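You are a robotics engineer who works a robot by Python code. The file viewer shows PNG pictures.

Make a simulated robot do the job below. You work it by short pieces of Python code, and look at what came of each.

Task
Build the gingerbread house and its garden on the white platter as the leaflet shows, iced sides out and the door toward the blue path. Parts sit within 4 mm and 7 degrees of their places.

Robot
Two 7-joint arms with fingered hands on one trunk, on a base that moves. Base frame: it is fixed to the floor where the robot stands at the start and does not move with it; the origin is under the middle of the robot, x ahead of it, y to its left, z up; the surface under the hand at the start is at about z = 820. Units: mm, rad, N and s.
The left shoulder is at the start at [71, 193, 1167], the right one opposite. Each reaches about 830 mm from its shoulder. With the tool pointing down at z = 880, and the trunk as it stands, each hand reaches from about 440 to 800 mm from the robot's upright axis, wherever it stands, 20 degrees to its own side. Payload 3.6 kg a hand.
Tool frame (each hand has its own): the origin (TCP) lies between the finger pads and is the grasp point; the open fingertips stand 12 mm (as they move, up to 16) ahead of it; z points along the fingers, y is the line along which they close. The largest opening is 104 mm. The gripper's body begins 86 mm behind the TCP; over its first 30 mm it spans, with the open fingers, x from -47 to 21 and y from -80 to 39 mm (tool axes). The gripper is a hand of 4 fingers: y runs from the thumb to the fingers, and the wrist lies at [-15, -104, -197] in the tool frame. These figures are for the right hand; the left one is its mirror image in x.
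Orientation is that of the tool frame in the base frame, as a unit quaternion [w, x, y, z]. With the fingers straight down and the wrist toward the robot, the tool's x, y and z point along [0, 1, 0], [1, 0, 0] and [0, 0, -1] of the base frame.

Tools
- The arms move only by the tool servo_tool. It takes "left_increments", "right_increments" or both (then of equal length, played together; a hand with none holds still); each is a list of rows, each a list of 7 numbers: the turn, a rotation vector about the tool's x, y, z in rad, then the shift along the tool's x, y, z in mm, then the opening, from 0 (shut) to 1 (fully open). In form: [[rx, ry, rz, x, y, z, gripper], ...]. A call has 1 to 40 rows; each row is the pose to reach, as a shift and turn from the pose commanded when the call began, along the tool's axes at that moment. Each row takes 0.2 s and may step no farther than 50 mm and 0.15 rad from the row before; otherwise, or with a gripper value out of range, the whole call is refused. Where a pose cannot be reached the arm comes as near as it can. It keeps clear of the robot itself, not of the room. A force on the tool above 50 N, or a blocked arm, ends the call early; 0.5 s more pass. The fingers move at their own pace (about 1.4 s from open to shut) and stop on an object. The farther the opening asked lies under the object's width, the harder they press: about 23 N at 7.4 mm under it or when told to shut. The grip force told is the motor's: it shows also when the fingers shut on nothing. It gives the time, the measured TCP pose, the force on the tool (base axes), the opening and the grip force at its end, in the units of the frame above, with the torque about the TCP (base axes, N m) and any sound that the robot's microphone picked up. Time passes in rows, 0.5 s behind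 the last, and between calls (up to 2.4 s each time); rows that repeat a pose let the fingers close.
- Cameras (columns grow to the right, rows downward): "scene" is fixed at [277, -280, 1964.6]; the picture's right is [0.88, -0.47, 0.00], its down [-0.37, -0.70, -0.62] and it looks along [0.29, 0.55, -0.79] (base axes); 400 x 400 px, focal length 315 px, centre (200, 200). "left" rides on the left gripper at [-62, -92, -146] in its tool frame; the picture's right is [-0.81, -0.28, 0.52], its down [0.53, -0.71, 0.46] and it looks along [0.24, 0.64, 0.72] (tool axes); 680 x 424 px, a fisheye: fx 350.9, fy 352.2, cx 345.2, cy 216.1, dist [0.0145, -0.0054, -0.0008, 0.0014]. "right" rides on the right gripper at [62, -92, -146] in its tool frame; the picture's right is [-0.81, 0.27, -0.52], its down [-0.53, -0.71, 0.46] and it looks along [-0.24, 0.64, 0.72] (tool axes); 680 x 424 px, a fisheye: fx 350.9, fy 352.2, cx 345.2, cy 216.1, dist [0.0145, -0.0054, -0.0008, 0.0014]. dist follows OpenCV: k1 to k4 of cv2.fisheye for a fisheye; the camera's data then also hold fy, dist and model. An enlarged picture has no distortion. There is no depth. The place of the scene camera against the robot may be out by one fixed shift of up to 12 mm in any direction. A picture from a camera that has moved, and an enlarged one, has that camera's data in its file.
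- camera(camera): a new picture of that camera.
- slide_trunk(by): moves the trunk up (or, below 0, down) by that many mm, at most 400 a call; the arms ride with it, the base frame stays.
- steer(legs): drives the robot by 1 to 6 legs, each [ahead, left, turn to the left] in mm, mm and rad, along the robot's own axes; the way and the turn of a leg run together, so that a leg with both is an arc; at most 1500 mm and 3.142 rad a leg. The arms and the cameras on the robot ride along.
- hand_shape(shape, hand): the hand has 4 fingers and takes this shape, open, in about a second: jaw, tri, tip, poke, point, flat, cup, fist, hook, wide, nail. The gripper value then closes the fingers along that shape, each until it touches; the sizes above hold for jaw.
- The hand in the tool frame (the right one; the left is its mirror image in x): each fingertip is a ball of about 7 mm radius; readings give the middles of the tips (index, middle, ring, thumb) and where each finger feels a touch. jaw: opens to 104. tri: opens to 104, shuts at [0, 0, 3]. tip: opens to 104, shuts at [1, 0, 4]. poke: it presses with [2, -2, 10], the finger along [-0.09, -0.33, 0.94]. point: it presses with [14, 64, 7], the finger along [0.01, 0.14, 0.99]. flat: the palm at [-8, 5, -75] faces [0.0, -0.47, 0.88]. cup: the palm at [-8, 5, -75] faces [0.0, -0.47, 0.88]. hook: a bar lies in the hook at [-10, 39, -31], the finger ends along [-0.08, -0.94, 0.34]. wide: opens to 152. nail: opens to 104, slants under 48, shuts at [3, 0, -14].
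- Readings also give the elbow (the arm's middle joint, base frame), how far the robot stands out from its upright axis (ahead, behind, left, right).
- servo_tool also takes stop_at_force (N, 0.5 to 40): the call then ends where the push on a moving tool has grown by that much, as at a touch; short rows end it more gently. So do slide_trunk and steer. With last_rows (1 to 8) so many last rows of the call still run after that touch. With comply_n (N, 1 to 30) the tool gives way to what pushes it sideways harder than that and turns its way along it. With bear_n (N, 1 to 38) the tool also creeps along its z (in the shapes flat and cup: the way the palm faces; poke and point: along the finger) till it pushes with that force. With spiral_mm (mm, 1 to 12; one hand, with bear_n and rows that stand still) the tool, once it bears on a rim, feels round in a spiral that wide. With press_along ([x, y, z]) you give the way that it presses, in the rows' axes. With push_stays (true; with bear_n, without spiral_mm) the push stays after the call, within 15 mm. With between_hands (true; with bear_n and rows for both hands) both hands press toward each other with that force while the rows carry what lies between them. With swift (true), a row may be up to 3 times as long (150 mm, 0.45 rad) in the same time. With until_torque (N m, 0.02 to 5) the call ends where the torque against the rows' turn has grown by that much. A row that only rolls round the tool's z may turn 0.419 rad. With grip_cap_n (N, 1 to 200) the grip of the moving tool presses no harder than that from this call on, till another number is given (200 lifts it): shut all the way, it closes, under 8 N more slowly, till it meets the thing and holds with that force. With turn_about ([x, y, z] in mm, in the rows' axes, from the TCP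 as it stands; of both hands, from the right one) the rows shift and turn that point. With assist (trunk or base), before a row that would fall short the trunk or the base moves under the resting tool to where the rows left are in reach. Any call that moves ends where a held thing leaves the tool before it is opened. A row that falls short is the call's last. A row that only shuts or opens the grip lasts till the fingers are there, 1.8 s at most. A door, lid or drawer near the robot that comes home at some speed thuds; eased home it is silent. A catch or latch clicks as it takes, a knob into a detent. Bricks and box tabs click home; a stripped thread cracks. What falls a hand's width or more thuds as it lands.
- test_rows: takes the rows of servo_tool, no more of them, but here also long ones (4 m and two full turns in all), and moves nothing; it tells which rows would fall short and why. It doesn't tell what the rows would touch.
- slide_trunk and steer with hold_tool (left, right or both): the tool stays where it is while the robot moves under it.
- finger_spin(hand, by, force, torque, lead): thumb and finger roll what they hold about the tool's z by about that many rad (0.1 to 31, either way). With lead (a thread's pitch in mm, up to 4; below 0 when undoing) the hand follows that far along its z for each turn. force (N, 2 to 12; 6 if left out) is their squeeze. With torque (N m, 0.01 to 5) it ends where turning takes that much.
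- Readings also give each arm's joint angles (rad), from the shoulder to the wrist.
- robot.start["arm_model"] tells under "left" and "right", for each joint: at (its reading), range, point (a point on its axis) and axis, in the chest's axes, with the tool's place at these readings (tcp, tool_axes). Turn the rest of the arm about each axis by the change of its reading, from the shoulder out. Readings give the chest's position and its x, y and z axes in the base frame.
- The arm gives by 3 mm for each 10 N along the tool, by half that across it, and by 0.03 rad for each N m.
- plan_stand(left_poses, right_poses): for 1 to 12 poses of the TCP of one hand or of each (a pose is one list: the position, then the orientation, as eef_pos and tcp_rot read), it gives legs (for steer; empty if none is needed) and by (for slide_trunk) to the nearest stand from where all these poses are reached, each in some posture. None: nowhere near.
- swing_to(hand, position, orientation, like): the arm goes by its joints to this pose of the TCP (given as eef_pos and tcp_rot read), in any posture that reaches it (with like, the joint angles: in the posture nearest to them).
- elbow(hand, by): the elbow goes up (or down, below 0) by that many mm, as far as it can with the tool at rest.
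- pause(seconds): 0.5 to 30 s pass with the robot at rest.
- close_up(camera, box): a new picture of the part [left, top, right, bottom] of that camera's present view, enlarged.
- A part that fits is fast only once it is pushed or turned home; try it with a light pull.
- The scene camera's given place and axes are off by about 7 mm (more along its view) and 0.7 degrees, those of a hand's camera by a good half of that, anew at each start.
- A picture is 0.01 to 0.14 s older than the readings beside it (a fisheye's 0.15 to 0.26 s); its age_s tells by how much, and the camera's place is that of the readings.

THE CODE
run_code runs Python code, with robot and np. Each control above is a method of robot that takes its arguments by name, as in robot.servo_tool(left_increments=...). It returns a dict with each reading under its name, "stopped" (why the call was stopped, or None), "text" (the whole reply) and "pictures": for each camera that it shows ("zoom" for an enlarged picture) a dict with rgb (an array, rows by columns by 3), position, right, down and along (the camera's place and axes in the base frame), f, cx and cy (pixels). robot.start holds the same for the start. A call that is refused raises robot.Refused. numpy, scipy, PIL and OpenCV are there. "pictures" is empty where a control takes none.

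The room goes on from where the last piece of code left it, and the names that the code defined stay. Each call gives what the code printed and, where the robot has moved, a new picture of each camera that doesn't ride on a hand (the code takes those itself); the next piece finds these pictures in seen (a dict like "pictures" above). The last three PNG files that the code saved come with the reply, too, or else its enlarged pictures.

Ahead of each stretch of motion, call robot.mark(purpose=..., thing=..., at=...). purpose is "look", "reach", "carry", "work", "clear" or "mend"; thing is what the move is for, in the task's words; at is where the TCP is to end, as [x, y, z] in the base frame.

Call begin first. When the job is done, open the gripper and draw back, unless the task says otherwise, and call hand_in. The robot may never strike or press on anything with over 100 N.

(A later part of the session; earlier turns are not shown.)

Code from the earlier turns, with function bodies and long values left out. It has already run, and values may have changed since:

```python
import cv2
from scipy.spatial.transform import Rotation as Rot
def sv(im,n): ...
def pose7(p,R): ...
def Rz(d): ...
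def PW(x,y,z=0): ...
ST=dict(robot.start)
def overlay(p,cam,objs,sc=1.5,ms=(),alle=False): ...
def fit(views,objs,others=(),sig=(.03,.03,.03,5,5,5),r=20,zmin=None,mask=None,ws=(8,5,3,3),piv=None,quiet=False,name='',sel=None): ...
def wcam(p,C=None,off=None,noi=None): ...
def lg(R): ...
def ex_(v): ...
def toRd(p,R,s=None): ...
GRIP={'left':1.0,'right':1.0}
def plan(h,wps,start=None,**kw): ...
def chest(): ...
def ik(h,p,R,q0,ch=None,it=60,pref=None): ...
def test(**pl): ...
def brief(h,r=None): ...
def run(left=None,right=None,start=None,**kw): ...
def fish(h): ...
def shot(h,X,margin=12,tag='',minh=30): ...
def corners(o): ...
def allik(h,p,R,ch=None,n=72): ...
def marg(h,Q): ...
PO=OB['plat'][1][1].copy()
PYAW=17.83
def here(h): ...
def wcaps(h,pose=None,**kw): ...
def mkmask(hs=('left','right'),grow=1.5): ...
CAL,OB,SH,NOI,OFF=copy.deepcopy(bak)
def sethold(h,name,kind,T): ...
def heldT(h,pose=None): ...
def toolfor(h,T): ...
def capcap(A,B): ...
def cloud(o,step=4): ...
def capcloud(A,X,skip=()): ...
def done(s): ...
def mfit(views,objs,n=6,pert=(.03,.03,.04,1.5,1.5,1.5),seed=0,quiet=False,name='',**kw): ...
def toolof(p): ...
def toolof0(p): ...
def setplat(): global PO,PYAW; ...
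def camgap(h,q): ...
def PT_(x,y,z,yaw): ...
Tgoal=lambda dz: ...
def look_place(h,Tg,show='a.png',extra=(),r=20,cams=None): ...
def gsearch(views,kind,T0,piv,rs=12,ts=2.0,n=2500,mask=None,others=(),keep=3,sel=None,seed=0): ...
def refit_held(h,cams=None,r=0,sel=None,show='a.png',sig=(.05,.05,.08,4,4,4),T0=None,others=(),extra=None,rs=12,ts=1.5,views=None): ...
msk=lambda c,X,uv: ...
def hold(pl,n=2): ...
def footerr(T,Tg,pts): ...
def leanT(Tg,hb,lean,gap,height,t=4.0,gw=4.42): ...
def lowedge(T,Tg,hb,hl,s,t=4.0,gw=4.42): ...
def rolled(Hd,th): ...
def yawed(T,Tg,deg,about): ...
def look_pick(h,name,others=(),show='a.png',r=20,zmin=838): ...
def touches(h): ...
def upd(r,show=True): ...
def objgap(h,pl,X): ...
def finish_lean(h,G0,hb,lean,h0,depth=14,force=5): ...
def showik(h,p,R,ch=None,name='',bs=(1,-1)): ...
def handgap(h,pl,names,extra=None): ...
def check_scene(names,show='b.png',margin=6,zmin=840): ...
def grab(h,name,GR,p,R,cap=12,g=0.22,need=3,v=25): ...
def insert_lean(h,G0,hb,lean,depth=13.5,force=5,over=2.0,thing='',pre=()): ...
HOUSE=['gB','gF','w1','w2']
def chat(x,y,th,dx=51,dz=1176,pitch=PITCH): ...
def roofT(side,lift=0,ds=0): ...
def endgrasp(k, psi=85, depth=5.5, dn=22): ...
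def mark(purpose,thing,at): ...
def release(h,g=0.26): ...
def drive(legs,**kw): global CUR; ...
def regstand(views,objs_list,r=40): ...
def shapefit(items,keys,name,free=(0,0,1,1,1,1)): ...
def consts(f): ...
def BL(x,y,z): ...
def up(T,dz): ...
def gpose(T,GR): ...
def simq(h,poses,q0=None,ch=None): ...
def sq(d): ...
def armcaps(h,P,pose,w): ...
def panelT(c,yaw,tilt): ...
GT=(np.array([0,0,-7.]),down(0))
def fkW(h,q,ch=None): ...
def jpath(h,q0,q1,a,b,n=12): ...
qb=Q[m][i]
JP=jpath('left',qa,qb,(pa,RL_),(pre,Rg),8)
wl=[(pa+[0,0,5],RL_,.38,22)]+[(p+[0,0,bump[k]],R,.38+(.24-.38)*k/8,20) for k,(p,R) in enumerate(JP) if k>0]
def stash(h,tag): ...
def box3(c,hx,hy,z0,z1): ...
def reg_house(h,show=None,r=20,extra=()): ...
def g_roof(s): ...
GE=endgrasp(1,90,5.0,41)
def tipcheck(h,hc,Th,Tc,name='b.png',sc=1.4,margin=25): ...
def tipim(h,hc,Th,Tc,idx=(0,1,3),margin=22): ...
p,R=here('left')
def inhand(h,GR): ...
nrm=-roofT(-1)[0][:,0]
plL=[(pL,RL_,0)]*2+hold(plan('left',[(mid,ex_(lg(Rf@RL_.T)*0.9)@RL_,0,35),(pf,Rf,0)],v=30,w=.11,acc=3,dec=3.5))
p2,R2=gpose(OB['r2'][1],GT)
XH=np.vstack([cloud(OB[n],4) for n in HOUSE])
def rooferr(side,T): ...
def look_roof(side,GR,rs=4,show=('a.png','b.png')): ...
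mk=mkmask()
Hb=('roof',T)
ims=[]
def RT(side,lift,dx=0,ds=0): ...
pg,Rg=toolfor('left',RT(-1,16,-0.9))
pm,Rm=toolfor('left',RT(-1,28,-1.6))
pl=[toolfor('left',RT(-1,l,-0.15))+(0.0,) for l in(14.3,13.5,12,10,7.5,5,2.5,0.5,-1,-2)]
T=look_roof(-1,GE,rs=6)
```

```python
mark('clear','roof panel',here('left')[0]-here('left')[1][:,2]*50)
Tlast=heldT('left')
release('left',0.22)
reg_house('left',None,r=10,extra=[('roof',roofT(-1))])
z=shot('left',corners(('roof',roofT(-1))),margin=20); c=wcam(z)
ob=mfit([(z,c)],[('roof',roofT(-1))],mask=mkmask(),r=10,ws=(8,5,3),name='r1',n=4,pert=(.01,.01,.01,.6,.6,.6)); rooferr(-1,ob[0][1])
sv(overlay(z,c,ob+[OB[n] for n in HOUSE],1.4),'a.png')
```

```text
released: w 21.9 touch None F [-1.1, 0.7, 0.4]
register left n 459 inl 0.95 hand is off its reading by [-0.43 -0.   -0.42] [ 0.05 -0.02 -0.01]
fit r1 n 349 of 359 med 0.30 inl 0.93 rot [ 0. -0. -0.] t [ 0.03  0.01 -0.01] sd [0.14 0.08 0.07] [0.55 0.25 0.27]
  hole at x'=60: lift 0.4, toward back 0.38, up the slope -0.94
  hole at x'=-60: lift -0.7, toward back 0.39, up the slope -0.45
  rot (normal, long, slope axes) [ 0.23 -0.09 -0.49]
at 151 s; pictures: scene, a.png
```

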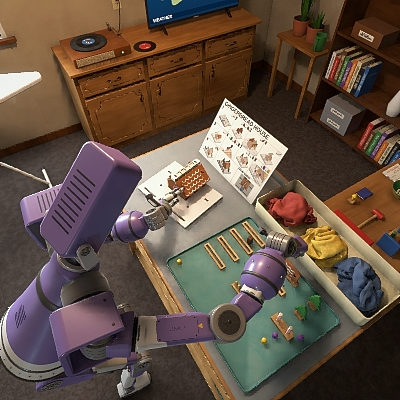

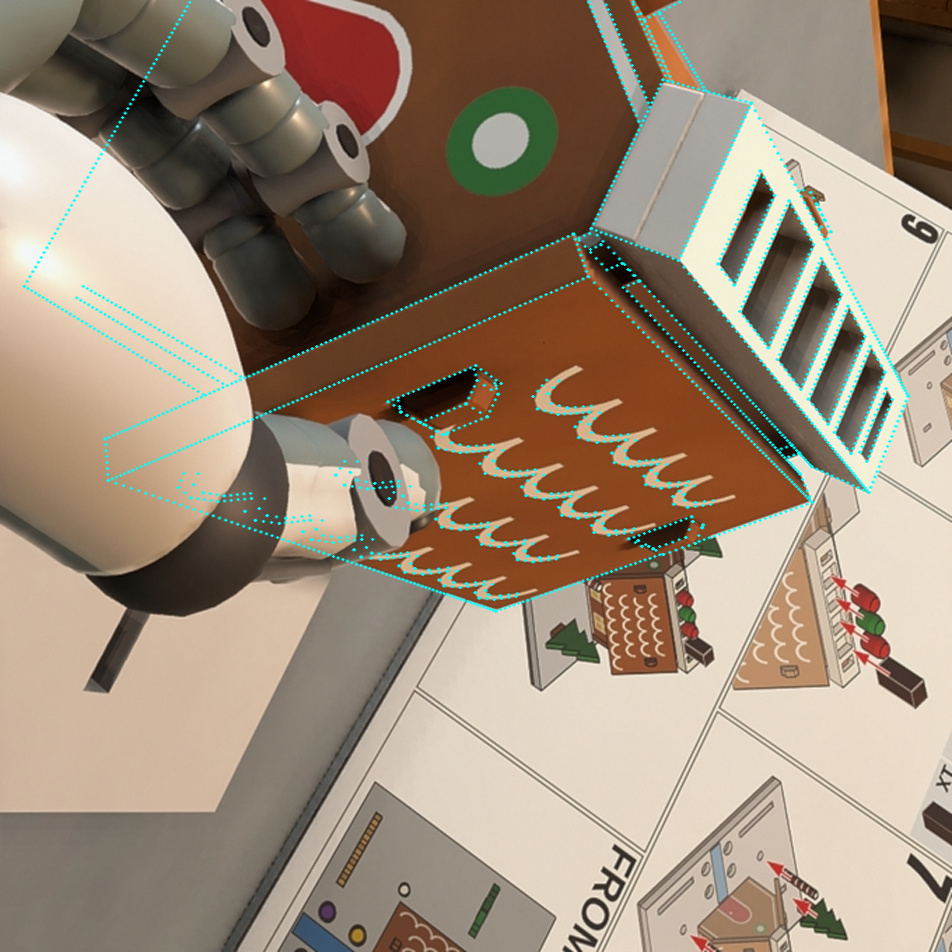

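```python
OB['r1']=('roof',RT(-1,0,0.2,0.7)); HOUSE.append('r1')
XH=np.vstack([cloud(OB[n],4) for n in HOUSE])
GE=endgrasp(-1,90,5.0,41)
pL,RL_=here('left'); pR,RR_=here('right'); pb=pL-RL_[:,2]*35
pf,Rf=gpose(roofT(1,25),GE); showik('left',pf,Rf,name='place')
print(Rot.from_matrix(roofT(1)[0]).as_euler('xyz',degrees=True))
out=[]
for c in([700,250,1000],[740,280,1000],[700,320,1020],[750,340,1020]):
  for yaw in(-65,-85,-105):
    for tilt in(20,45):
        T=panelT(c,yaw,tilt); pg,Rg=gpose(T,GE); pre=pg-Rg[:,2]*50
        pl=plan('left',[(pb,RL_,.3,20),(pre,Rg,.25),(pg,Rg,.25)],start=(pL,RL_,.22),v=45,w=.14); a=simq('left',pl)
        pl2=plan('left',[(pf+[-40,-40,80],Rf,0,40),(pf,Rf,0)],start=(pg,Rg,0),v=45,w=.14); b=simq('left',pl2,a['q'])
        ph,Rh=gpose(T,GT)
        pr=plan('right',[(p2,R2,.2),(p2+[0,0,80],R2,0,50),(ph,Rh,0)],start=(pR,RR_,.3),v=50,w=.14); r=simq('right',pr)
        f=lambda d:'e%.0f m%.2f s%.2f c%d q6 %.2f el%d x%s'%(d['err'],d['marg'],d['step'],d['cam'],d['q6'],d['elb'],d['ext'])
        print(c,yaw,tilt,'|L1',f(a),'|L2',f(b),'|R',f(r),capcap(armcaps('left',b['P'][0],(pg,Rg),8),armcaps('right',r['P'][-1],(ph,Rh),8)))
```

```text
place left ext 341 | q6+1: n 36 margin 0.38 q [ 0.02  2.03 -0.47  2.14  2.12  0.68 -2.62] elbow [ 246.  696. 1264.] camgap 93 | q6-1: n 43 margin 0.38 q [ 1.79  1.72 -1.88  2.14 -0.46 -0.27 -0.38] elbow [ 143.  724. 1160.] camgap 93
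[  0.    45.   -72.39]
[700, 250, 1000] -65 20 |L1 e0 m0.13 s0.18 c79 q6 1.15 el850 x(278, 333) |L2 e68 m0.03 s1.07 c73 q6 0.28 el861 x(250, 341) |R e0 m0.30 s0.21 c93 q6 0.95 el1130 x(539, 572) (51.7, 7, 7)
[700, 250, 1000] -65 45 |L1 e0 m0.17 s0.18 c68 q6 1.37 el850 x(292, 350) |L2 e168 m0.03 s1.71 c72 q6 1.41 el865 x(250, 341) |R e0 m0.36 s0.21 c93 q6 0.94 el1130 x(550, 581) (51.7, 7, 7)
[700, 250, 1000] -85 20 |L1 e77 m0.03 s1.73 c87 q6 1.07 el850 x(250, 331) |L2 e50 m0.03 s2.26 c93 q6 0.28 el1101 x(250, 341) |R e0 m0.24 s0.21 c93 q6 0.94 el1130 x(538, 579) (51.7, 7, 7)
[700, 250, 1000] -85 45 |L1 e45 m0.03 s0.17 c91 q6 1.37 el850 x(250, 331) |L2 e192 m0.03 s1.77 c92 q6 1.42 el876 x(250, 341) |R e0 m0.43 s0.21 c93 q6 0.94 el1130 x(549, 557) (51.7, 7, 7)
[700, 250, 1000] -105 20 |L1 e286 m0.03 s1.61 c93 q6 1.37 el850 x(250, 331) |L2 e140 m0.03 s0.12 c93 q6 1.70 el1231 x(251, 341) |R e0 m0.19 s0.21 c93 q6 0.95 el1130 x(537, 587) (51.7, 7, 7)
[700, 250, 1000] -105 45 |L1 e253 m0.03 s0.18 c93 q6 1.37 el850 x(250, 331) |L2 e303 m0.03 s1.27 c93 q6 1.67 el919 x(250, 341) |R e0 m0.46 s0.21 c93 q6 0.94 el1130 x(522, 552) (51.7, 7, 7)
[740, 280, 1000] -65 20 |L1 e0 m0.11 s0.19 c82 q6 1.09 el850 x(288, 349) |L2 e56 m0.03 s1.93 c78 q6 0.28 el871 x(250, 341) |R e22 m0.16 s0.27 c93 q6 0.95 el1130 x(548, 600) (51.7, 7, 7)
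[740, 280, 1000] -65 45 |L1 e0 m0.18 s0.18 c74 q6 1.37 el850 x(301, 364) |L2 e125 m0.03 s2.06 c80 q6 1.36 el875 x(250, 355) |R e23 m0.03 s0.35 c93 q6 0.94 el1130 x(551, 602) (38.3, 18, 0)
[740, 280, 1000] -85 20 |L1 e115 m0.03 s1.87 c86 q6 0.88 el850 x(250, 331) |L2 e40 m0.03 s2.30 c93 q6 0.28 el1120 x(250, 341) |R e31 m0.16 s0.26 c93 q6 0.94 el1130 x(546, 601) (51.7, 7, 7)
[740, 280, 1000] -85 45 |L1 e82 m0.03 s0.17 c93 q6 1.37 el850 x(268, 331) |L2 e208 m0.03 s1.62 c93 q6 1.45 el883 x(250, 341) |R e0 m0.37 s0.21 c93 q6 0.94 el1130 x(550, 596) (51.7, 7, 7)
[740, 280, 1000] -105 20 |L1 e300 m0.03 s1.36 c93 q6 1.37 el850 x(250, 347) |L2 e81 m0.03 s0.11 c93 q6 1.70 el1231 x(261, 342) |R e37 m0.12 s0.30 c93 q6 0.95 el1130 x(545, 603) (51.7, 7, 7)
[740, 280, 1000] -105 45 |L1 e286 m0.03 s0.18 c93 q6 1.37 el850 x(250, 331) |L2 e290 m0.03 s1.48 c93 q6 1.62 el950 x(250, 341) |R e0 m0.44 s0.21 c93 q6 0.94 el1130 x(549, 571) (51.7, 7, 7)
[700, 320, 1020] -65 20 |L1 e0 m0.03 s0.20 c78 q6 1.23 el850 x(254, 331) |L2 e70 m0.03 s1.41 c75 q6 0.28 el869 x(250, 341) |R e11 m0.09 s0.21 c93 q6 0.94 el1130 x(542, 599) (51.7, 7, 7)
[700, 320, 1020] -65 45 |L1 e0 m0.11 s0.18 c75 q6 1.37 el850 x(272, 331) |L2 e131 m0.03 s2.00 c81 q6 1.46 el873 x(250, 341) |R e1 m0.15 s0.21 c93 q6 0.94 el1130 x(550, 603) (51.7, 7, 7)
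[700, 320, 1020] -85 20 |L1 e344 m0.03 s0.95 c93 q6 1.37 el850 x(250, 331) |L2 e186 m0.03 s0.12 c93 q6 1.70 el1231 x(250, 341) |R e61 m0.03 s0.31 c93 q6 0.94 el1130 x(541, 602) (51.7, 7, 7)
[700, 320, 1020] -85 45 |L1 e103 m0.03 s0.17 c93 q6 1.37 el850 x(250, 331) |L2 e182 m0.03 s1.87 c93 q6 1.55 el884 x(250, 341) |R e0 m0.40 s0.21 c93 q6 0.94 el1130 x(549, 574) (51.7, 7, 7)
[700, 320, 1020] -105 20 |L1 e213 m0.03 s1.57 c93 q6 1.37 el850 x(250, 331) |L2 e22 m0.03 s0.11 c93 q6 1.70 el1231 x(259, 341) |R e44 m0.05 s0.22 c93 q6 0.95 el1130 x(539, 601) (45.5, 0, 1)
[700, 320, 1020] -105 45 |L1 e220 m0.03 s1.25 c93 q6 1.37 el850 x(250, 331) |L2 e68 m0.03 s0.11 c93 q6 1.62 el1231 x(253, 341) |R e0 m0.44 s0.21 c93 q6 0.94 el1130 x(546, 552) (51.7, 7, 7)
[750, 340, 1020] -65 20 |L1 e26 m0.03 s0.31 c79 q6 1.14 el850 x(279, 331) |L2 e58 m0.03 s1.89 c79 q6 0.28 el881 x(250, 341) |R e77 m0.16 s0.28 c93 q6 0.94 el1130 x(549, 600) (51.7, 7, 7)
[750, 340, 1020] -65 45 |L1 e0 m0.08 s0.18 c81 q6 1.37 el850 x(293, 342) |L2 e127 m0.03 s2.00 c87 q6 1.38 el884 x(250, 341) |R e52 m0.23 s0.30 c93 q6 0.94 el1130 x(551, 602) (51.7, 7, 7)
[750, 340, 1020] -85 20 |L1 e273 m0.03 s0.27 c92 q6 1.37 el850 x(250, 331) |L2 e281 m0.03 s1.59 c93 q6 1.68 el907 x(250, 341) |R e88 m0.14 s0.28 c93 q6 0.94 el1130 x(548, 601) (51.7, 7, 7)
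[750, 340, 1020] -85 45 |L1 e138 m0.03 s0.17 c93 q6 1.37 el850 x(250, 331) |L2 e182 m0.03 s1.58 c93 q6 1.59 el902 x(250, 341) |R e24 m0.17 s0.27 c93 q6 0.94 el1130 x(550, 603) (51.7, 7, 7)
[750, 340, 1020] -105 20 |L1 e208 m0.03 s1.06 c93 q6 1.37 el850 x(250, 368) |L2 e0 m0.04 s0.11 c93 q6 1.70 el1231 x(265, 361) |R e92 m0.08 s0.35 c93 q6 0.95 el1130 x(547, 603) (51.7, 7, 7)
[750, 340, 1020] -105 45 |L1 e276 m0.03 s1.32 c93 q6 1.37 el850 x(250, 346) |L2 e31 m0.03 s0.11 c93 q6 1.55 el1231 x(263, 341) |R e0 m0.17 s0.21 c93 q6 0.94 el1130 x(549, 601) (51.7, 7, 7)
at 151 s; pictures: none, as the robot has not moved
```

```python
def listik(h,p,R,ch=None,n=36,name=''):
    Q,E,d=allik(h,p,R,ch,n=n); print(name,'ext %.0f'%d)
    for q,e in sorted(zip(Q.tolist(),E.tolist()),key=lambda a:(np.sign(a[0][5]),a[1][2])):
        q=np.array(q); m=marg(h,q)
        if m>0.12 and (e[1]>430 if h=='left' else True) and e[2]<1330: print('   ',q,np.round(e),'m %.2f cam %.0f'%(m,camgap(h,q)))
listik('left',pf,Rf,name='place',n=24)
T=panelT([730,270,1000],-72,45); pg,Rg=gpose(T,GE); listik('left',pg,Rg,name='handover',n=24)
print(ST['left_joint angles'])
```

```text
place ext 341
    [ 0.41  0.26  0.68  2.14  0.95 -1.25 -2.8 ] [162. 508. 865.] m 0.20 cam 93
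    [ 0.27  0.44  0.59  2.14  1.01 -1.05 -2.66] [127. 557. 888.] m 0.34 cam 93
    [ 0.14  0.62  0.52  2.14  1.03 -0.85 -2.51] [102. 605. 925.] m 0.38 cam 93
    [-0.    0.82  0.47  2.14  1.01 -0.65 -2.32] [ 90. 648. 972.] m 0.38 cam 93
    [-0.16  1.02  0.46  2.14  0.9  -0.45 -2.06] [  91.  683. 1026.] m 0.38 cam 93
    [-0.4   1.21  0.53  2.14  0.55 -0.29 -1.57] [ 106.  708. 1084.] m 0.38 cam 93
    [ 2.19  1.76 -2.22  2.14 -0.21 -0.25 -0.67] [ 132.  722. 1141.] m 0.35 cam 93
    [-0.95  1.38  0.93  2.14 -0.21 -0.25 -0.67] [ 132.  722. 1141.] m 0.20 cam 93
    [ 0.85  1.74 -1.03  2.14 -0.77 -0.37  0.03] [ 169.  723. 1195.] m 0.38 cam 93
    [ 2.37  0.11  2.36  2.14 -0.71 -1.69  1.37] [ 465.  467. 1233.] m 0.20 cam 93
    [ 0.21  1.9  -0.55  2.14 -0.97 -0.55  0.38] [ 213.  711. 1240.] m 0.38 cam 93
    [-0.05  2.1  -0.46  2.14 -1.03 -0.75  0.59] [ 263.  687. 1275.] m 0.38 cam 93
    [-0.21  2.3  -0.46  2.14 -1.02 -0.95  0.75] [ 314.  653. 1296.] m 0.27 cam 93
    [ 0.56  0.09  0.8   2.14 -2.27  1.44  0.19] [205. 461. 856.] m 0.38 cam 93
    [ 0.41  0.26  0.68  2.14 -2.19  1.25  0.34] [162. 508. 865.] m 0.38 cam 93
    [ 0.27  0.44  0.59  2.14 -2.13  1.05  0.48] [127. 557. 888.] m 0.38 cam 93
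    [ 0.14  0.62  0.52  2.14 -2.11  0.85  0.64] [102. 605. 925.] m 0.38 cam 93
    [-0.    0.82  0.47  2.14 -2.13  0.65  0.82] [ 90. 648. 972.] m 0.38 cam 93
    [-0.16  1.02  0.46  2.14 -2.25  0.45  1.08] [  91.  683. 1026.] m 0.38 cam 93
    [-0.4   1.21  0.53  2.14 -2.59  0.29  1.57] [ 106.  708. 1084.] m 0.27 cam 93
    [ 2.37  0.11  2.36  2.14  2.44  1.69 -1.77] [ 465.  467. 1233.] m 0.20 cam 93
    [ 0.21  1.9  -0.55  2.14  2.17  0.55 -2.76] [ 213.  711. 1240.] m 0.24 cam 93
    [-0.05  2.1  -0.46  2.14  2.11  0.75 -2.55] [ 263.  687. 1275.] m 0.38 cam 93
    [-0.21  2.3  -0.46  2.14  2.12  0.95 -2.39] [ 314.  653. 1296.] m 0.27 cam 93
handover ext 339
    [ 1.14  0.27 -0.89  2.14 -0.11 -1.51 -1.44] [364. 472. 929.] m 0.37 cam 61
    [ 1.34  0.39 -1.09  2.14 -0.01 -1.52 -1.2 ] [396. 506. 974.] m 0.37 cam 60
    [ 1.56  0.47 -1.33  2.14  0.09 -1.52 -0.96] [ 423.  527. 1029.] m 0.37 cam 65
    [ 1.81  0.5  -1.58  2.14  0.18 -1.48 -0.73] [ 444.  534. 1090.] m 0.37 cam 74
    [ 2.06  0.47 -1.84  2.14  0.27 -1.43 -0.49] [ 456.  526. 1153.] m 0.37 cam 83
    [ 2.29  0.38 -2.07  2.14  0.34 -1.36 -0.26] [ 460.  504. 1214.] m 0.37 cam 90
    [ 2.48  0.26 -2.27  2.14  0.39 -1.27 -0.04] [ 454.  469. 1268.] m 0.29 cam 93
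[0.524, 0.358, -0.278, 2.145, 2.538, 1.473, 0.237]
at 151 s; pictures: none, as the robot has not moved
```

```python
ch=chest(); qL0=ik('left',pb,RL_,ST['left_joint angles'])[0]; qR0=np.array(ST['right_joint angles'])
def sols(h,p,R,ch=None,n=36,m0=0.2,cg=62):
    Q,E,d=allik(h,p,R,ch,n=n)
    if not len(Q): return Q,E
    cp,cR=chest() if ch is None else ch; e=(E-cp)@cR; sg=1 if h=='left' else -1
    ok=(marg(h,Q)>m0)&(E[:,2]<cp[2]+130)&((e[:,1]*sg>190)|((E-cp)[:,0]>260)&(e[:,1]*sg>60))&((E[:,2]>930)|(E[:,0]<300))
    Q,E=Q[ok],E[ok]; ok=np.array([camgap(h,q)>cg for q in Q],bool); return Q[ok],E[ok]
QF,EF=sols('left',pf,Rf,ch)
Wq=np.array([1,1,.8,1,.6,.7,.5]); out=[]
for cx in(620,670,720):
 for cy in(260,330,400):
  for cz in(1000,1060):
   for yaw in(-50,-75,-100,-125,-150):
    for tilt in(15,45,70):
        T=panelT([cx,cy,cz],yaw,tilt); pg,Rg=gpose(T,GE); ph,Rh=gpose(T,GT)
        QR,ER=sols('right',ph,Rh,ch,n=24)
        if not len(QR): continue
        dr=np.linalg.norm((QR-qR0)*Wq,axis=1); 
        Q,E=sols('left',pg,Rg,ch,n=24)
        if not len(Q): continue
        d1=np.linalg.norm((Q-qL0)*Wq,axis=1); D2=np.linalg.norm((Q[:,None]-QF[None])*Wq,axis=2); d2=D2.min(1); i=np.argmin(d1+1.5*d2); j=D2[i].argmin()
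        out.append((d1[i]+1.5*d2[i]+dr.min(),[cx,cy,cz],yaw,tilt,d1[i],d2[i],dr.min(),Q[i],QF[j],QR[dr.argmin()],E[i],EF[j]))
out.sort(key=lambda a:a[0])
for o in out[:14]: print('%.2f'%o[0],o[1:4],np.round(o[4:7],2),'\n    L',o[7],o[10].round(),'->',o[8],o[11].round(),'R',o[9])
```

```text
4.90 ([720, 330, 1000], -100, 45) [2.52 0.75 1.26] 
    L [ 0.75  0.33 -0.08  2.27  0.76 -1.32 -2.41] [266. 509. 883.] -> [ 0.36  0.32  0.65  2.14  0.97 -1.18 -2.75] [149. 524. 871.] R [ 2.06 -0.02 -1.21  0.83 -1.75  1.71 -0.57]
5.00 ([720, 400, 1000], -100, 70) [2.75 0.73 1.16] 
    L [ 0.76  0.36  0.02  2.29  0.64 -1.52 -2.75] [268. 523. 889.] -> [ 0.36  0.32  0.65  2.14  0.97 -1.18 -2.75] [149. 524. 871.] R [ 1.92  0.11 -1.22  1.07 -1.59  1.27 -0.51]
5.07 ([620, 400, 1000], -125, 45) [2.44 0.61 1.71] 
    L [ 0.53  0.59  0.41  2.14 -1.5   1.53  0.17] [200. 595. 912.] -> [ 0.36  0.32  0.65  2.14 -2.17  1.18  0.39] [149. 524. 871.] R [ 2.03 -0.04 -1.27  1.36 -1.73  1.73  0.41]
5.11 ([670, 330, 1000], -125, 45) [2.59 0.62 1.59] 
    L [ 0.76  0.37  0.21  2.1  -1.78  1.6   0.25] [267. 529. 891.] -> [ 0.46  0.2   0.72  2.14 -2.21  1.31  0.29] [175. 492. 860.] R [ 2.02  0.11 -1.24  1.34 -1.73  1.74  0.23]
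5.12 ([620, 330, 1000], -125, 45) [2.55 0.56 1.73] 
    L [ 0.62  0.36  0.3   2.28 -1.73  1.62  0.3 ] [228. 530. 880.] -> [ 0.46  0.2   0.72  2.14 -2.21  1.31  0.29] [175. 492. 860.] R [ 2.01  0.17 -1.25  1.58 -1.69  1.75  0.41]
5.17 ([670, 400, 1000], -125, 45) [2.57 0.66 1.61] 
    L [ 0.78  0.41  0.39  1.97 -1.67  1.72  0.13] [268. 547. 900.] -> [ 0.46  0.2   0.72  2.14 -2.21  1.31  0.29] [175. 492. 860.] R [ 2.05 -0.11 -1.25  1.09 -1.77  1.71  0.21]
5.20 ([720, 260, 1000], -100, 45) [2.64 0.91 1.19] 
    L [ 0.77  0.06 -0.19  2.26  0.5  -1.41 -2.45] [276. 424. 870.] -> [ 0.36  0.32  0.65  2.14  0.97 -1.18 -2.75] [149. 524. 871.] R [ 2.03  0.19 -1.19  1.04 -1.72  1.75 -0.57]
5.25 ([670, 400, 1000], -125, 70) [2.7  0.59 1.66] 
    L [ 0.74  0.41  0.35  2.14 -1.93  1.71 -0.11] [258. 545. 896.] -> [ 0.46  0.2   0.72  2.14 -2.21  1.31  0.29] [175. 492. 860.] R [ 1.71  0.14 -1.08  1.64 -2.13  1.46  0.33]
5.25 ([620, 260, 1000], -125, 15) [2.3  0.68 1.93] 
    L [ 0.57  0.52  0.02  2.21  1.65 -1.14 -2.55] [212. 566. 895.] -> [ 0.27  0.44  0.59  2.14  1.01 -1.05 -2.66] [127. 557. 888.] R [ 2.55 -0.11 -2.13  1.05 -0.84  1.74 -0.03]
5.26 ([670, 260, 1000], -125, 45) [2.73 0.62 1.59] 
    L [ 0.8   0.11  0.14  2.18 -2.03  1.7   0.29] [283. 449. 875.] -> [ 0.56  0.09  0.8   2.14 -2.27  1.44  0.19] [205. 461. 856.] R [ 1.99  0.31 -1.21  1.51 -1.7   1.76  0.19]
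5.27 ([620, 400, 1000], -125, 70) [2.6  0.57 1.82] 
    L [ 0.5   0.6   0.39  2.3  -1.77  1.51 -0.02] [192. 597. 912.] -> [ 0.36  0.32  0.65  2.14 -2.17  1.18  0.39] [149. 524. 871.] R [ 1.69  0.17 -1.11  1.84 -2.15  1.52  0.49]
5.27 ([620, 400, 1060], -125, 45) [2.43 0.73 1.74] 
    L [ 0.66  0.69  0.41  2.17 -1.42  1.54  0.35] [230. 620. 938.] -> [ 0.36  0.32  0.65  2.14 -2.17  1.18  0.39] [149. 524. 871.] R [ 2.16 -0.07 -1.23  1.28 -1.63  1.78  0.39]
5.33 ([720, 400, 1000], -125, 70) [2.75 0.71 1.52] 
    L [ 0.87  0.41  0.25  1.96 -1.99  1.66 -0.16] [295. 543. 910.] -> [ 0.56  0.09  0.8   2.14 -2.27  1.44  0.19] [205. 461. 856.] R [ 1.89  0.15 -1.27  1.4  -1.93  1.25  0.25]
5.36 ([620, 330, 1060], -125, 45) [2.54 0.71 1.76] 
    L [ 0.79  0.45  0.29  2.31 -1.65  1.66  0.51] [270. 555. 905.] -> [ 0.46  0.2   0.72  2.14 -2.21  1.31  0.29] [175. 492. 860.] R [ 2.3   0.19 -1.44  1.51 -1.4   1.62  0.39]
at 151 s; pictures: none, as the robot has not moved
```

```python
out=[]
mq=(QF[:,5]<0)&(EF[:,2]<1000); QF2=QF[mq]
for cx in(620,660,700):
 for cy in(270,310,350):
  for cz in(1000,1040):
   for yaw in(-100,-110,-120):
    for tilt in(15,30,45):
        T=panelT([cx,cy,cz],yaw,tilt); pg,Rg=gpose(T,GE); ph,Rh=gpose(T,GT)
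        QR,ER=sols('right',ph,Rh,ch,n=24,m0=.25)
        if not len(QR): continue
        dr=np.linalg.norm((QR-qR0)*Wq,axis=1)
        Q,E=sols('left',pg,Rg,ch,n=36,m0=.28,cg=70)
        if not len(Q): continue
        m=Q[:,5]<0; Q,E=Q[m],E[m]
        if not len(Q): continue
        d1=np.linalg.norm((Q-qL0)*Wq,axis=1); D2=np.linalg.norm((Q[:,None]-QF2[None])*Wq,axis=2); d2=D2.min(1); i=np.argmin(d1+1.5*d2); j=D2[i].argmin()
        out.append((d1[i]+1.5*d2[i]+dr.min(),[cx,cy,cz],yaw,tilt,d1[i],d2[i],dr.min(),Q[i],QF2[j],QR[dr.argmin()],E[i],EF[mq][j]))
out.sort(key=lambda a:a[0])
for o in out[:10]: print('%.2f'%o[0],o[1:4],np.round(o[4:7],2),'\n    L',o[7],o[10].round(),'->',o[8],o[11].round(),'R',o[9])
```

```text
4.82 ([700, 350, 1000], -110, 45) [2.53 0.6  1.38] 
    L [ 0.71  0.43  0.09  2.21  1.12 -1.36 -2.64] [252. 543. 892.] -> [ 0.36  0.32  0.65  2.14  0.97 -1.18 -2.75] [149. 524. 871.] R [ 2.04 -0.   -1.22  1.02 -1.75  1.71 -0.23]
4.95 ([700, 270, 1000], -110, 30) [2.46 0.67 1.48] 
    L [ 0.72  0.23 -0.02  2.21  1.03 -1.3  -2.47] [260. 480. 872.] -> [ 0.36  0.32  0.65  2.14  0.97 -1.18 -2.75] [149. 524. 871.] R [ 2.3   0.02 -1.69  0.89 -1.37  1.74 -0.36]
5.02 ([660, 310, 1000], -120, 30) [2.4  0.65 1.64] 
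    L [ 0.64  0.55  0.07  2.17  1.5  -1.22 -2.63] [231. 577. 905.] -> [ 0.27  0.44  0.59  2.14  1.01 -1.05 -2.66] [127. 557. 888.] R [ 2.32 -0.01 -1.68  1.05 -1.29  1.72  0.01]
5.03 ([660, 270, 1000], -120, 30) [2.43 0.65 1.62] 
    L [ 0.68  0.39  0.02  2.21  1.33 -1.3  -2.57] [245. 531. 885.] -> [ 0.36  0.32  0.65  2.14  0.97 -1.18 -2.75] [149. 524. 871.] R [ 2.33  0.12 -1.7   1.19 -1.29  1.71  0.01]
5.13 ([700, 270, 1000], -120, 30) [2.46 0.73 1.56] 
    L [ 0.79  0.38 -0.03  2.06  1.33 -1.29 -2.62] [277. 525. 893.] -> [ 0.36  0.32  0.65  2.14  0.97 -1.18 -2.75] [149. 524. 871.] R [ 2.3   0.01 -1.69  0.9  -1.34  1.75 -0.17]
5.14 ([700, 270, 1000], -120, 45) [2.55 0.76 1.45] 
    L [ 0.82  0.4  -0.08  2.13  1.16 -1.35 -2.68] [284. 529. 898.] -> [ 0.36  0.32  0.65  2.14  0.97 -1.18 -2.75] [149. 524. 871.] R [ 2.    0.24 -1.21  1.3  -1.73  1.75 -0.02]
5.20 ([660, 350, 1040], -120, 45) [2.53 0.71 1.6 ] 
    L [ 0.73  0.65  0.15  2.22  1.47 -1.36 -2.66] [250. 603. 930.] -> [ 0.27  0.44  0.59  2.14  1.01 -1.05 -2.66] [127. 557. 888.] R [ 2.25  0.09 -1.45  1.27 -1.46  1.61  0.15]
5.21 ([700, 310, 1000], -120, 45) [2.43 0.88 1.46] 
    L [ 0.81  0.71 -0.16  2.1   1.38 -1.11 -2.69] [267. 611. 944.] -> [ 0.27  0.44  0.59  2.14  1.01 -1.05 -2.66] [127. 557. 888.] R [ 2.02  0.12 -1.22  1.2  -1.74  1.73 -0.  ]
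5.27 ([660, 310, 1040], -120, 30) [2.48 0.68 1.77] 
    L [ 0.75  0.46  0.14  2.21  1.46 -1.39 -2.52] [262. 554. 902.] -> [ 0.36  0.32  0.65  2.14  0.97 -1.18 -2.75] [149. 524. 871.] R [ 2.51 -0.06 -1.9   0.98 -1.02  1.66 -0.08]
5.28 ([700, 310, 1040], -120, 45) [2.59 0.79 1.5 ] 
    L [ 0.89  0.47  0.03  2.13  1.29 -1.44 -2.65] [299. 552. 918.] -> [ 0.36  0.32  0.65  2.14  0.97 -1.18 -2.75] [149. 524. 871.] R [ 2.24  0.14 -1.45  1.15 -1.47  1.63 -0.01]
at 151 s; pictures: none, as the robot has not moved
```

```python
TH=panelT([680,280,1000],-115,32); pg,Rg=gpose(TH,GE); pre=pg-Rg[:,2]*55
Q,E=sols('left',pre,Rg,ch,n=72,m0=.15,cg=68); m=Q[:,5]<0; Q,E=Q[m],E[m]
for q,e in zip(Q,E): print(q,e.round())
i=np.argmin(np.linalg.norm((Q-qL0)*Wq,axis=1)); qb=Q[i]; print(qL0,qb)
JP=jpath('left',qL0,qb,(pb,RL_),(pre,Rg),12)
print([p.round().tolist() for p,R in JP])
wl=[(pb,RL_,.22,12)]+[(p,R,.24,15) for k,(p,R) in enumerate(JP) if k>0]
plL=plan('left',wl,v=45,w=.14); a=simq('left',plL); print(len(plL),sq(a)); print(handgap('left',plL,HOUSE))
look_pick('right','r2'); stash('right','R2')
p,R=here('right'); print((p-OB['r2'][1][1])@OB['r2'][1][0])
t=test(left=plL)
```

```text
Traceback (most recent call last):
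  File "code124", line 4, in <module>
    i=np.argmin(np.linalg.norm((Q-qL0)*Wq,axis=1)); qb=Q[i]; print(qL0,qb)
ValueError: attempt to get argmin of an empty sequence
at 151 s; pictures: none, as the robot has not moved
```

```python
listik('left',pg,Rg,name='grasp',n=24); listik('left',pre,Rg,name='pre',n=24)
print(allik('left',pre,Rg)[0][:,3][:1])
```

```text
grasp ext 320
    [ 0.72  0.09  0.15  2.22  1.1  -1.55 -2.64] [260. 444. 866.] m 0.30 cam 93
    [ 0.7   0.32  0.03  2.22  1.19 -1.33 -2.54] [252. 509. 878.] m 0.30 cam 93
    [ 0.71  0.54 -0.11  2.22  1.26 -1.1  -2.46] [249. 570. 906.] m 0.30 cam 93
    [ 0.76  0.76 -0.28  2.22  1.31 -0.87 -2.38] [252. 621. 948.] m 0.30 cam 93
    [ 0.9   0.97 -0.51  2.22  1.35 -0.63 -2.29] [ 261.  661. 1000.] m 0.30 cam 93
    [ 1.2   1.15 -0.91  2.22  1.37 -0.39 -2.19] [ 275.  686. 1060.] m 0.30 cam 93
    [ 1.77  1.22 -1.58  2.22  1.24 -0.16 -1.96] [ 293.  694. 1124.] m 0.30 cam 93
    [-0.8   2.    0.9   2.22 -1.06 -0.1   0.45] [ 314.  685. 1186.] m 0.30 cam 93
    [ 2.34  1.14 -2.24  2.22 -1.06 -0.1   0.45] [ 314.  685. 1186.] m 0.30 cam 93
    [-0.5   2.17  0.51  2.22 -1.36 -0.33  0.86] [ 337.  660. 1243.] m 0.30 cam 93
    [-0.37  2.38  0.27  2.22 -1.36 -0.57  0.97] [ 360.  620. 1291.] m 0.18 cam 93
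    [ 0.72  0.09  0.15  2.22 -2.04  1.55  0.5 ] [260. 444. 866.] m 0.30 cam 93
    [ 0.7   0.32  0.03  2.22 -1.95  1.33  0.6 ] [252. 509. 878.] m 0.30 cam 93
    [ 0.71  0.54 -0.11  2.22 -1.88  1.1   0.69] [249. 570. 906.] m 0.30 cam 93
    [ 0.76  0.76 -0.28  2.22 -1.83  0.87  0.77] [252. 621. 948.] m 0.30 cam 93
    [ 0.9   0.97 -0.51  2.22 -1.79  0.63  0.85] [ 261.  661. 1000.] m 0.30 cam 93
    [ 1.2   1.15 -0.91  2.22 -1.78  0.39  0.95] [ 275.  686. 1060.] m 0.30 cam 93
    [ 1.77  1.22 -1.58  2.22 -1.9   0.16  1.18] [ 293.  694. 1124.] m 0.30 cam 93
    [-0.8   2.    0.9   2.22  2.08  0.1  -2.69] [ 314.  685. 1186.] m 0.30 cam 93
    [ 2.34  1.14 -2.24  2.22  2.08  0.1  -2.69] [ 314.  685. 1186.] m 0.30 cam 93
    [-0.5   2.17  0.51  2.22  1.78  0.33 -2.29] [ 337.  660. 1243.] m 0.30 cam 93
    [-0.37  2.38  0.27  2.22  1.78  0.57 -2.17] [ 360.  620. 1291.] m 0.18 cam 93
pre ext 280
    [ 0.6   0.1   0.28  2.37  1.2  -1.62 -2.64] [223. 450. 857.] m 0.14 cam 93
    [ 0.54  0.33  0.17  2.37  1.27 -1.38 -2.55] [207. 516. 871.] m 0.14 cam 93
    [ 0.51  0.56  0.07  2.37  1.33 -1.14 -2.48] [197. 578. 900.] m 0.14 cam 93
    [ 0.51  0.79 -0.05  2.37  1.37 -0.9  -2.42] [196. 632. 943.] m 0.14 cam 93
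    [ 0.56  1.02 -0.21  2.37  1.41 -0.65 -2.36] [203. 675. 998.] m 0.14 cam 93
    [ 0.75  1.25 -0.5   2.37  1.42 -0.41 -2.28] [ 218.  702. 1060.] m 0.14 cam 93
    [ 1.53  1.4  -1.37  2.37  1.33 -0.16 -2.11] [ 238.  713. 1125.] m 0.14 cam 93
    [-0.59  1.84  0.64  2.37 -1.21 -0.1   0.51] [ 264.  707. 1189.] m 0.14 cam 93
    [-0.31  2.05  0.26  2.37 -1.42 -0.34  0.81] [ 294.  684. 1248.] m 0.14 cam 93
    [-0.24  2.29  0.09  2.37 -1.41 -0.59  0.89] [ 324.  645. 1297.] m 0.14 cam 93
    [ 0.6   0.1   0.28  2.37 -1.94  1.62  0.51] [223. 450. 857.] m 0.14 cam 93
    [ 0.54  0.33  0.17  2.37 -1.87  1.38  0.59] [207. 516. 871.] m 0.14 cam 93
    [ 0.51  0.56  0.07  2.37 -1.81  1.14  0.66] [197. 578. 900.] m 0.14 cam 93
    [ 0.51  0.79 -0.05  2.37 -1.77  0.9   0.72] [196. 632. 943.] m 0.14 cam 93
    [ 0.56  1.02 -0.21  2.37 -1.73  0.65  0.78] [203. 675. 998.] m 0.14 cam 93
    [ 0.75  1.25 -0.5   2.37 -1.72  0.41  0.86] [ 218.  702. 1060.] m 0.14 cam 93
    [ 1.53  1.4  -1.37  2.37 -1.81  0.16  1.04] [ 238.  713. 1125.] m 0.14 cam 93
    [-0.59  1.84  0.64  2.37  1.94  0.1  -2.63] [ 264.  707. 1189.] m 0.14 cam 93
    [-0.31  2.05  0.26  2.37  1.73  0.34 -2.33] [ 294.  684. 1248.] m 0.14 cam 93
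    [-0.24  2.29  0.09  2.37  1.73  0.59 -2.25] [ 324.  645. 1297.] m 0.14 cam 93
[2.37]
at 151 s; pictures: none, as the robot has not moved
```

```python
TH=panelT([700,280,1000],-118,36); pg,Rg=gpose(TH,GE); pre=pg-Rg[:,2]*45; ph,Rh=gpose(TH,GT)
showik('right',ph,Rh,name='R')
Q,E=sols('left',pre,Rg,ch,n=72,m0=.15,cg=68); m=Q[:,5]<0; Q,E=Q[m],E[m]
i=np.argmin(np.linalg.norm((Q-qL0)*Wq,axis=1)); qb=Q[i]; print(qL0,qb,E[i])
JP=jpath('left',qL0,qb,(pb,RL_),(pre,Rg),12)
print([p.round().tolist() for p,R in JP])
wl=[(pb,RL_,.22,12)]+[(p,R,.24,15) for k,(p,R) in enumerate(JP) if k>0]
plL=plan('left',wl,v=45,w=.14); a=simq('left',plL); print(len(plL),sq(a)); print(handgap('left',plL,HOUSE))
look_pick('right','r2'); stash('right','R2')
p,R=here('right'); print((p-OB['r2'][1][1])@OB['r2'][1][0])
t=test(left=plL)
```

```text
R right ext 549 | q6+1: n 16 margin 0.47 q [ 2.39  0.08 -1.86  1.05 -1.17  1.53 -0.17] elbow [ 465.   29. 1254.] camgap 93 | q6-1: n 6 margin 0.16 q [ 2.57 -0.02 -2.25  1.05  2.36 -1.35  2.85] elbow [ 447.   54. 1298.] camgap 93
[ 0.39  0.2  -0.2   2.24  2.43  1.39  0.12] [ 0.8   1.08 -0.42  2.24  1.53 -0.63 -2.49] [ 237.52  680.86 1021.27]
[[582.0, 521.0, 907.0], [611.0, 508.0, 960.0], [630.0, 485.0, 1008.0], [640.0, 456.0, 1047.0], [642.0, 424.0, 1076.0], [640.0, 392.0, 1093.0], [634.0, 362.0, 1099.0], [626.0, 339.0, 1096.0], [619.0, 322.0, 1085.0], [611.0, 313.0, 1068.0], [604.0, 312.0, 1048.0], [598.0, 320.0, 1025.0], [592.0, 337.0, 1001.0]]
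38 q [ 2.42  1.26 -2.3   2.24  0.09  0.05 -0.8 ] err 0.0 marg 0.26 step 0.27 cam 93 q6 0.05 elb 853 ext (314, 331)
[6, 19, 7, 8, 13, 22, 34, 50, 62, 73, 86, 100, 116, 131, 144, 150, 155, 160, 159, 158, 156, 156, 154, 153, 152, 151, 150, 150, 149, 146, 136, 125, 116, 107, 99, 95, 93, 93]
register right n 271 inl 0.94 hand is off its reading by [ 2.17 -1.09 -0.5 ] [-0.   -0.1  -0.02]
[ 3.35  0.71 23.74]
left hand would fall short: row 25, 26, 27, 28, 29, 30, 31, 32, 33, 34, 35, 36, 37, 38 (row 25: the arm would meet the robot's body; short by 3.0 mm and 2.723 rad; another posture of the arm reaches the last pose; with assist the robot looks for a place from which the rows are in reach)
at 151 s; pictures: scene, a.png
```

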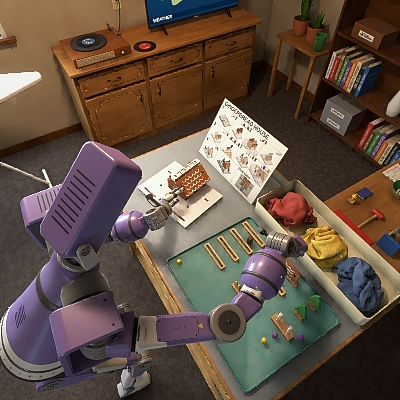

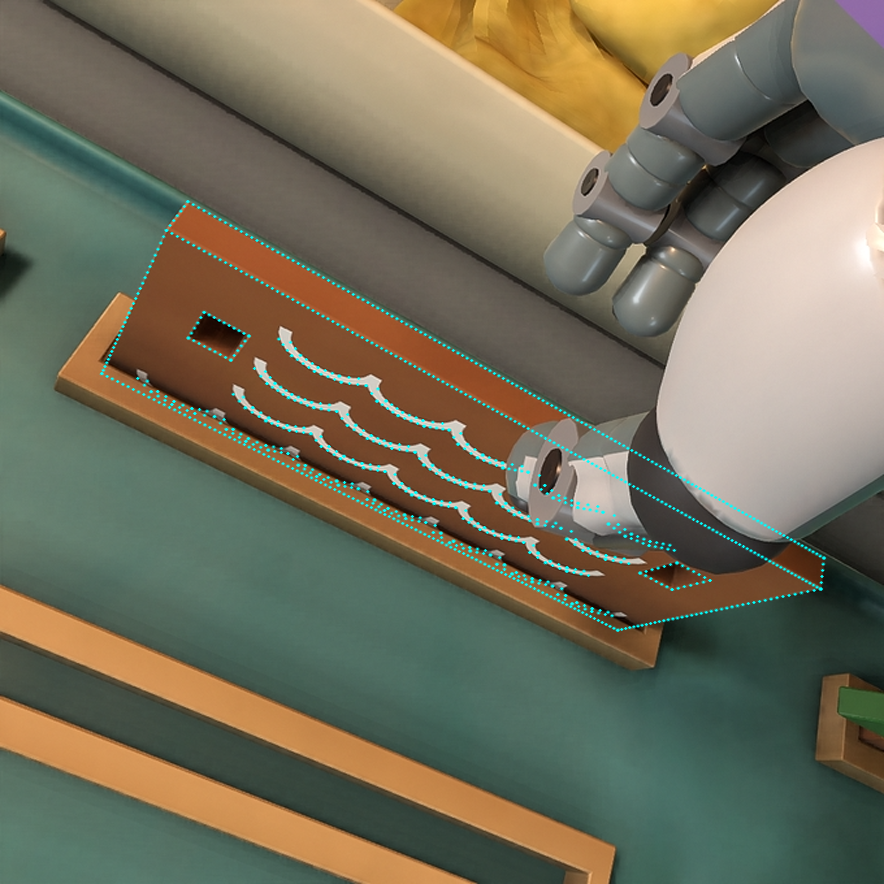

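```python
pb2=pL-RL_[:,2]*42+nrm*55
qL1=ik('left',pb2,RL_,qL0)[0]
i=np.argmin(np.abs(E[:,2]-950)); qb=Q[i]; print(qL1,qb,E[i])
JP=jpath('left',qL1,qb,(pb2,RL_),(pre,Rg),16)
print([p.round().tolist() for p,R in JP]); print(handgap('left',[(p,R,.24) for p,R in JP],HOUSE))
plL=plan('left',[(pL-RL_[:,2]*32,RL_,.22,14),(pb2,RL_,.24)],v=22); print(handgap('left',plL,HOUSE),sq(simq('left',plL)))
p2,R2=gpose(OB['r2'][1],GT)
plR=plan('right',[(p2,R2,.22)],n=len(plL))
t=test(left=plL,right=plR)
if 'every row' in t:
    mark('reach','second roof panel',p2)
    run(left=plL,right=plR)
    r=upd(robot.servo_tool(right_increments=[[0,0,0,0,0,0,0.0]],grip_cap_n=16)); GRIP['right']=0.0
    print(r['right_touch'],r['right_grip_force'],r['right_contact_force'])
    sethold('right','r2','roof',OB['r2'][1])
    T=refit_held('right',cams=['right'],rs=6,ts=1.5,sel=lambda e: e[:,2].min()>-66 or abs(e[0,2]-e[1,2])>30)
```

```text
[ 0.48  0.06 -0.27  2.29  2.32  1.5  -0.02] [ 0.66  0.79 -0.13  2.24  1.43 -0.95 -2.53] [230.21 629.94 948.53]
[[587.0, 481.0, 946.0], [605.0, 482.0, 984.0], [619.0, 476.0, 1021.0], [627.0, 465.0, 1054.0], [632.0, 449.0, 1083.0], [633.0, 429.0, 1106.0], [632.0, 408.0, 1122.0], [630.0, 386.0, 1131.0], [626.0, 365.0, 1133.0], [621.0, 346.0, 1130.0], [617.0, 331.0, 1121.0], [613.0, 319.0, 1107.0], [609.0, 312.0, 1090.0], [605.0, 310.0, 1069.0], [601.0, 313.0, 1047.0], [597.0, 322.0, 1024.0], [592.0, 337.0, 1001.0]]
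[38, 42, 55, 80, 105, 133, 164, 174, 172, 167, 163, 158, 155, 147, 125, 104, 93]
[3, 11, 21, 23, 30, 36, 38] q [ 0.46 -0.03 -0.22  2.29  2.29  1.42 -0.09] err 0.0 marg 0.22 step 0.19 cam 93 q6 1.33 elb 850 ext (302, 336)
every row is in reach
t 153.0 rows 7 stopped: None left joints allow a turn about the tool's z of: [4.363, -0.524] | right joints allow a turn about the tool's z of: [1.047, -0.175]
left pos [587.12 481.45 946.34] F [0.3, -0.2, -0.7] T [0.02, 0.01, -0.01] w 24.0 gf 0.0 q [ 0.55  0.26 -0.39  2.29  2.4   1.65  0.13] elb [203.4, 478.7, 859.1]
   off target [0.36 0.02 0.28] [0.04 0.04 0.04]
right pos [816.8   54.34 899.93] F [-0.5, -0.3, -0.2] T [0.0, 0.03, -0.01] w 22.0 gf 0.1 q [ 1.82  0.46 -1.31  1.02 -2.16  1.01 -2.58] elb [452.5, -88.8, 1099.2]
   off target [-1.01  1.89  0.57] [ 0.14 -0.12 -0.19]
[[8.6, 3.0, 4.3], [-9.7, 2.9, 3.6], None, [-0.9, -4.6, 3.2]] 16.1 [1.4, 0.3, 0.1]
fit held r2 n 250 of 254 med 0.10 inl 0.96 rot [-0.02 -0.   -0.01] t [-0.    0.02  0.01] sd [0.22 0.15 0.14] [0.23 0.18 0.38]
   in tool [-0.22  2.23 -7.91] turned in hand by [ 2.68 -0.28  0.23] world [819.02  54.09 907.63] [-0.26  2.62  3.25]
at 155 s; pictures: scene, a.png
```

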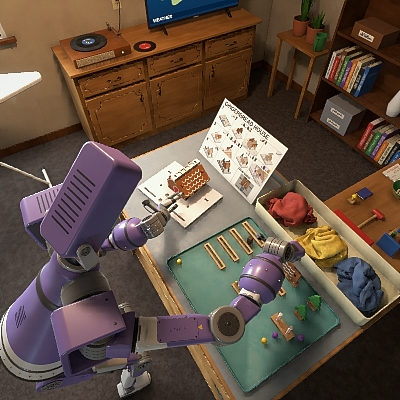

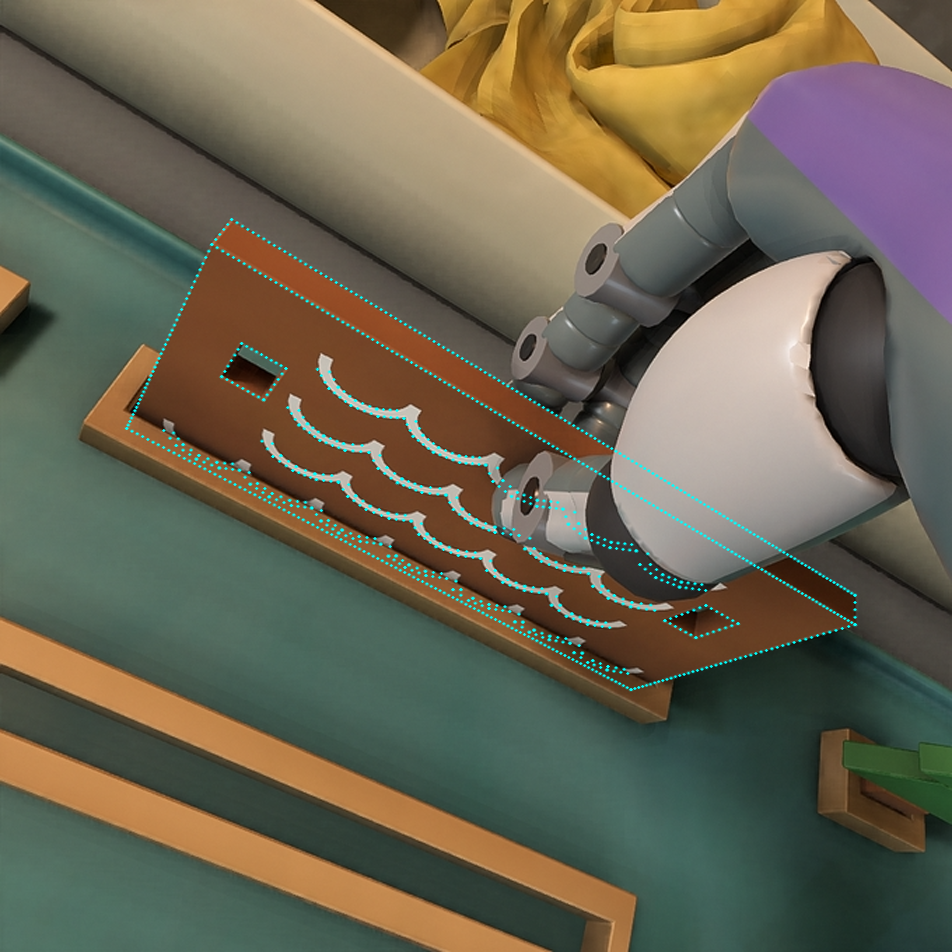

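```python
def swing(h,p,R,q):
    pr,Rr=toRd(p,R); P7=list(pose7(pr,Rr))
    r=upd(robot.swing_to(hand=h,position=[float(x) for x in P7[:3]],orientation=[float(x) for x in P7[3:]],like=[float(x) for x in q]))
    print('t',ST['clock'],r['stopped']); brief(h); pp,RR=here(h); print('   off target',pp-p,np.degrees(lg(RR@R.T))); return r
q0=np.array(ST['left_joint angles']); JP=jpath('left',q0,qb,here('left'),(pre,Rg),16); hg=handgap('left',[(p,R,.24) for p,R in JP],HOUSE); print(hg,pose7(pre,Rg))
assert min(hg)>30
mark('reach','second roof panel',pg)
swing('left',pre,Rg,qb)
p,R=here('right'); ph,Rh=toolfor('right',TH); upv=heldT('right')[0][:,2]
plR=hold(plan('right',[(p+upv*24,R,0,6),(p+[-12,12,95],ex_(lg(Rh@R.T)*.08)@R,0,45),(ph+[12,-45,5],ex_(lg(Rh@R.T)*.9)@R,0,30),(ph,Rh,0)],v=36,w=.125,acc=3))
r=simq('right',plR); print(len(plR),sq(r)); CL=wcaps('left')
print('panel-left',[capcloud(CL,cloud(('roof',heldT('right',ps)),8))[0] for ps in plR]); print('low',[round(corners(('roof',heldT('right',ps)))[:,2].min()) for ps in plR]); print('xmax',[round(corners(('roof',heldT('right',ps)))[:,0].max()) for ps in plR])
print('hands',[capcap(CL,wcaps('right',ps))[0] for ps in plR[::2]])
t=test(right=plR)
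```

```text
[38, 42, 56, 82, 103, 132, 162, 174, 171, 166, 162, 158, 155, 149, 126, 105, 93] [592.4026155400112, 336.5448361664992, 1000.8090169943748, -0.049325275616132334, 0.5996605595645502, -0.37470950522068514, 0.7053843046066396]
t 158.2 None
left pos [ 593.17  336.9  1000.7 ] F [0.8, -0.8, -0.1] T [-0.03, -0.02, 0.0] w 24.1 gf 0.0 q [ 0.67  0.82 -0.15  2.24  1.44 -0.93 -2.53] elb [231.5, 634.5, 954.9]
   off target [ 0.76  0.35 -0.11] [ 0.12 -0.04  0.03]
24 q [ 2.33  0.04 -1.76  0.97 -1.27  1.64 -0.17] err 0.0 marg 0.34 step 0.2 cam 93 q6 0.95 elb 1124 ext (534, 558)
panel-left [293.3, 289.9, 282.1, 275.2, 268.8, 263.1, 257.8, 253.2, 246.6, 234.3, 218.0, 198.2, 175.6, 153.0, 131.2, 110.5, 91.1, 73.0, 54.9, 42.2, 35.7, 34.1, 34.1, 34.1]
low [830, 847, 875, 903, 914, 917, 918, 920, 922, 924, 927, 931, 935, 939, 943, 948, 954, 959, 962, 964, 964, 964, 964, 964]
xmax [827, 827, 819, 820, 821, 823, 824, 824, 824, 824, 822, 819, 816, 813, 810, 807, 802, 797, 792, 786, 783, 782, 782, 782]
hands [214.6, 226.4, 238.3, 237.8, 237.9, 215.3, 194.1, 172.6, 152.2, 125.7, 96.2, 91.8]
every row is in reach
at 158 s; pictures: scene
```

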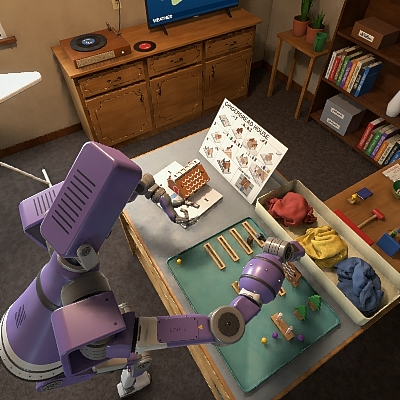

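```python
mark('carry','second roof panel',ph)
run(right=plR)
a=fish('left');b=fish('right'); sv(np.vstack([a['rgb'],b['rgb']]),'c.png')
T0=heldT('right')
Tr=refit_held('right',cams=['right'],rs=14,ts=1.5,show='b.png',T0=T0)
Tl=refit_held('right',cams=['left'],rs=3,ts=2,show='a.png',T0=Tr)
print((gpose(Tl,GE)[0]-gpose(Tr,GE)[0])@Tr[0],np.degrees(lg(Tr[0].T@Tl[0])))
```

```text
t 163.0 rows 24 stopped: None left_mean force: [0.22, 0.08, 0.27] | right_mean force: [0.01, 0.53, -0.7] | right_touch: [[7.8, 3.3, 3.7], [-8.6, 2.0, 4.4], -, [0.0, -3.9, 3.6]] | right joints allow a turn about the tool's z of: [3.142, -4.712]
right pos [ 690.2   262.95 1027.82] F [-0.6, -0.6, -0.7] T [-0.03, 0.04, 0.01] w 0.5 gf 16.2 q [ 2.18  0.04 -1.45  0.96 -1.56  1.81 -0.15] elb [475.7, 40.4, 1200.8]
   off target [-1.36 -0.59 -0.76] [-0.22  0.31  0.3 ]
fit held r2 n 375 of 378 med 0.26 inl 0.90 rot [ 0. -0.  0.] t [-0. -0.  0.] sd [0.16 0.17 0.07] [0.14 0.11 0.39]
   in tool [-0.15  1.59 -7.85] turned in hand by [-0.54 -0.83 -0.66] world [ 687.43  258.09 1033.56] [  -0.62   35.12 -117.06]
fit held r2 n 409 of 411 med 0.27 inl 0.92 rot [-0.01  0.01  0.  ] t [ 0.06 -0.05  0.  ] sd [0.11 0.07 0.07] [0.42 0.43 0.08]
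   in tool [ 3.96  1.3  -8.67] turned in hand by [ 0.05 -0.14  0.14] world [ 690.96  255.99 1034.41] [  -0.85   35.17 -117.23]
[-0.5   4.    1.07] [-0.13  0.06 -0.14]
at 163 s; pictures: scene, c.png, b.png, a.png
```

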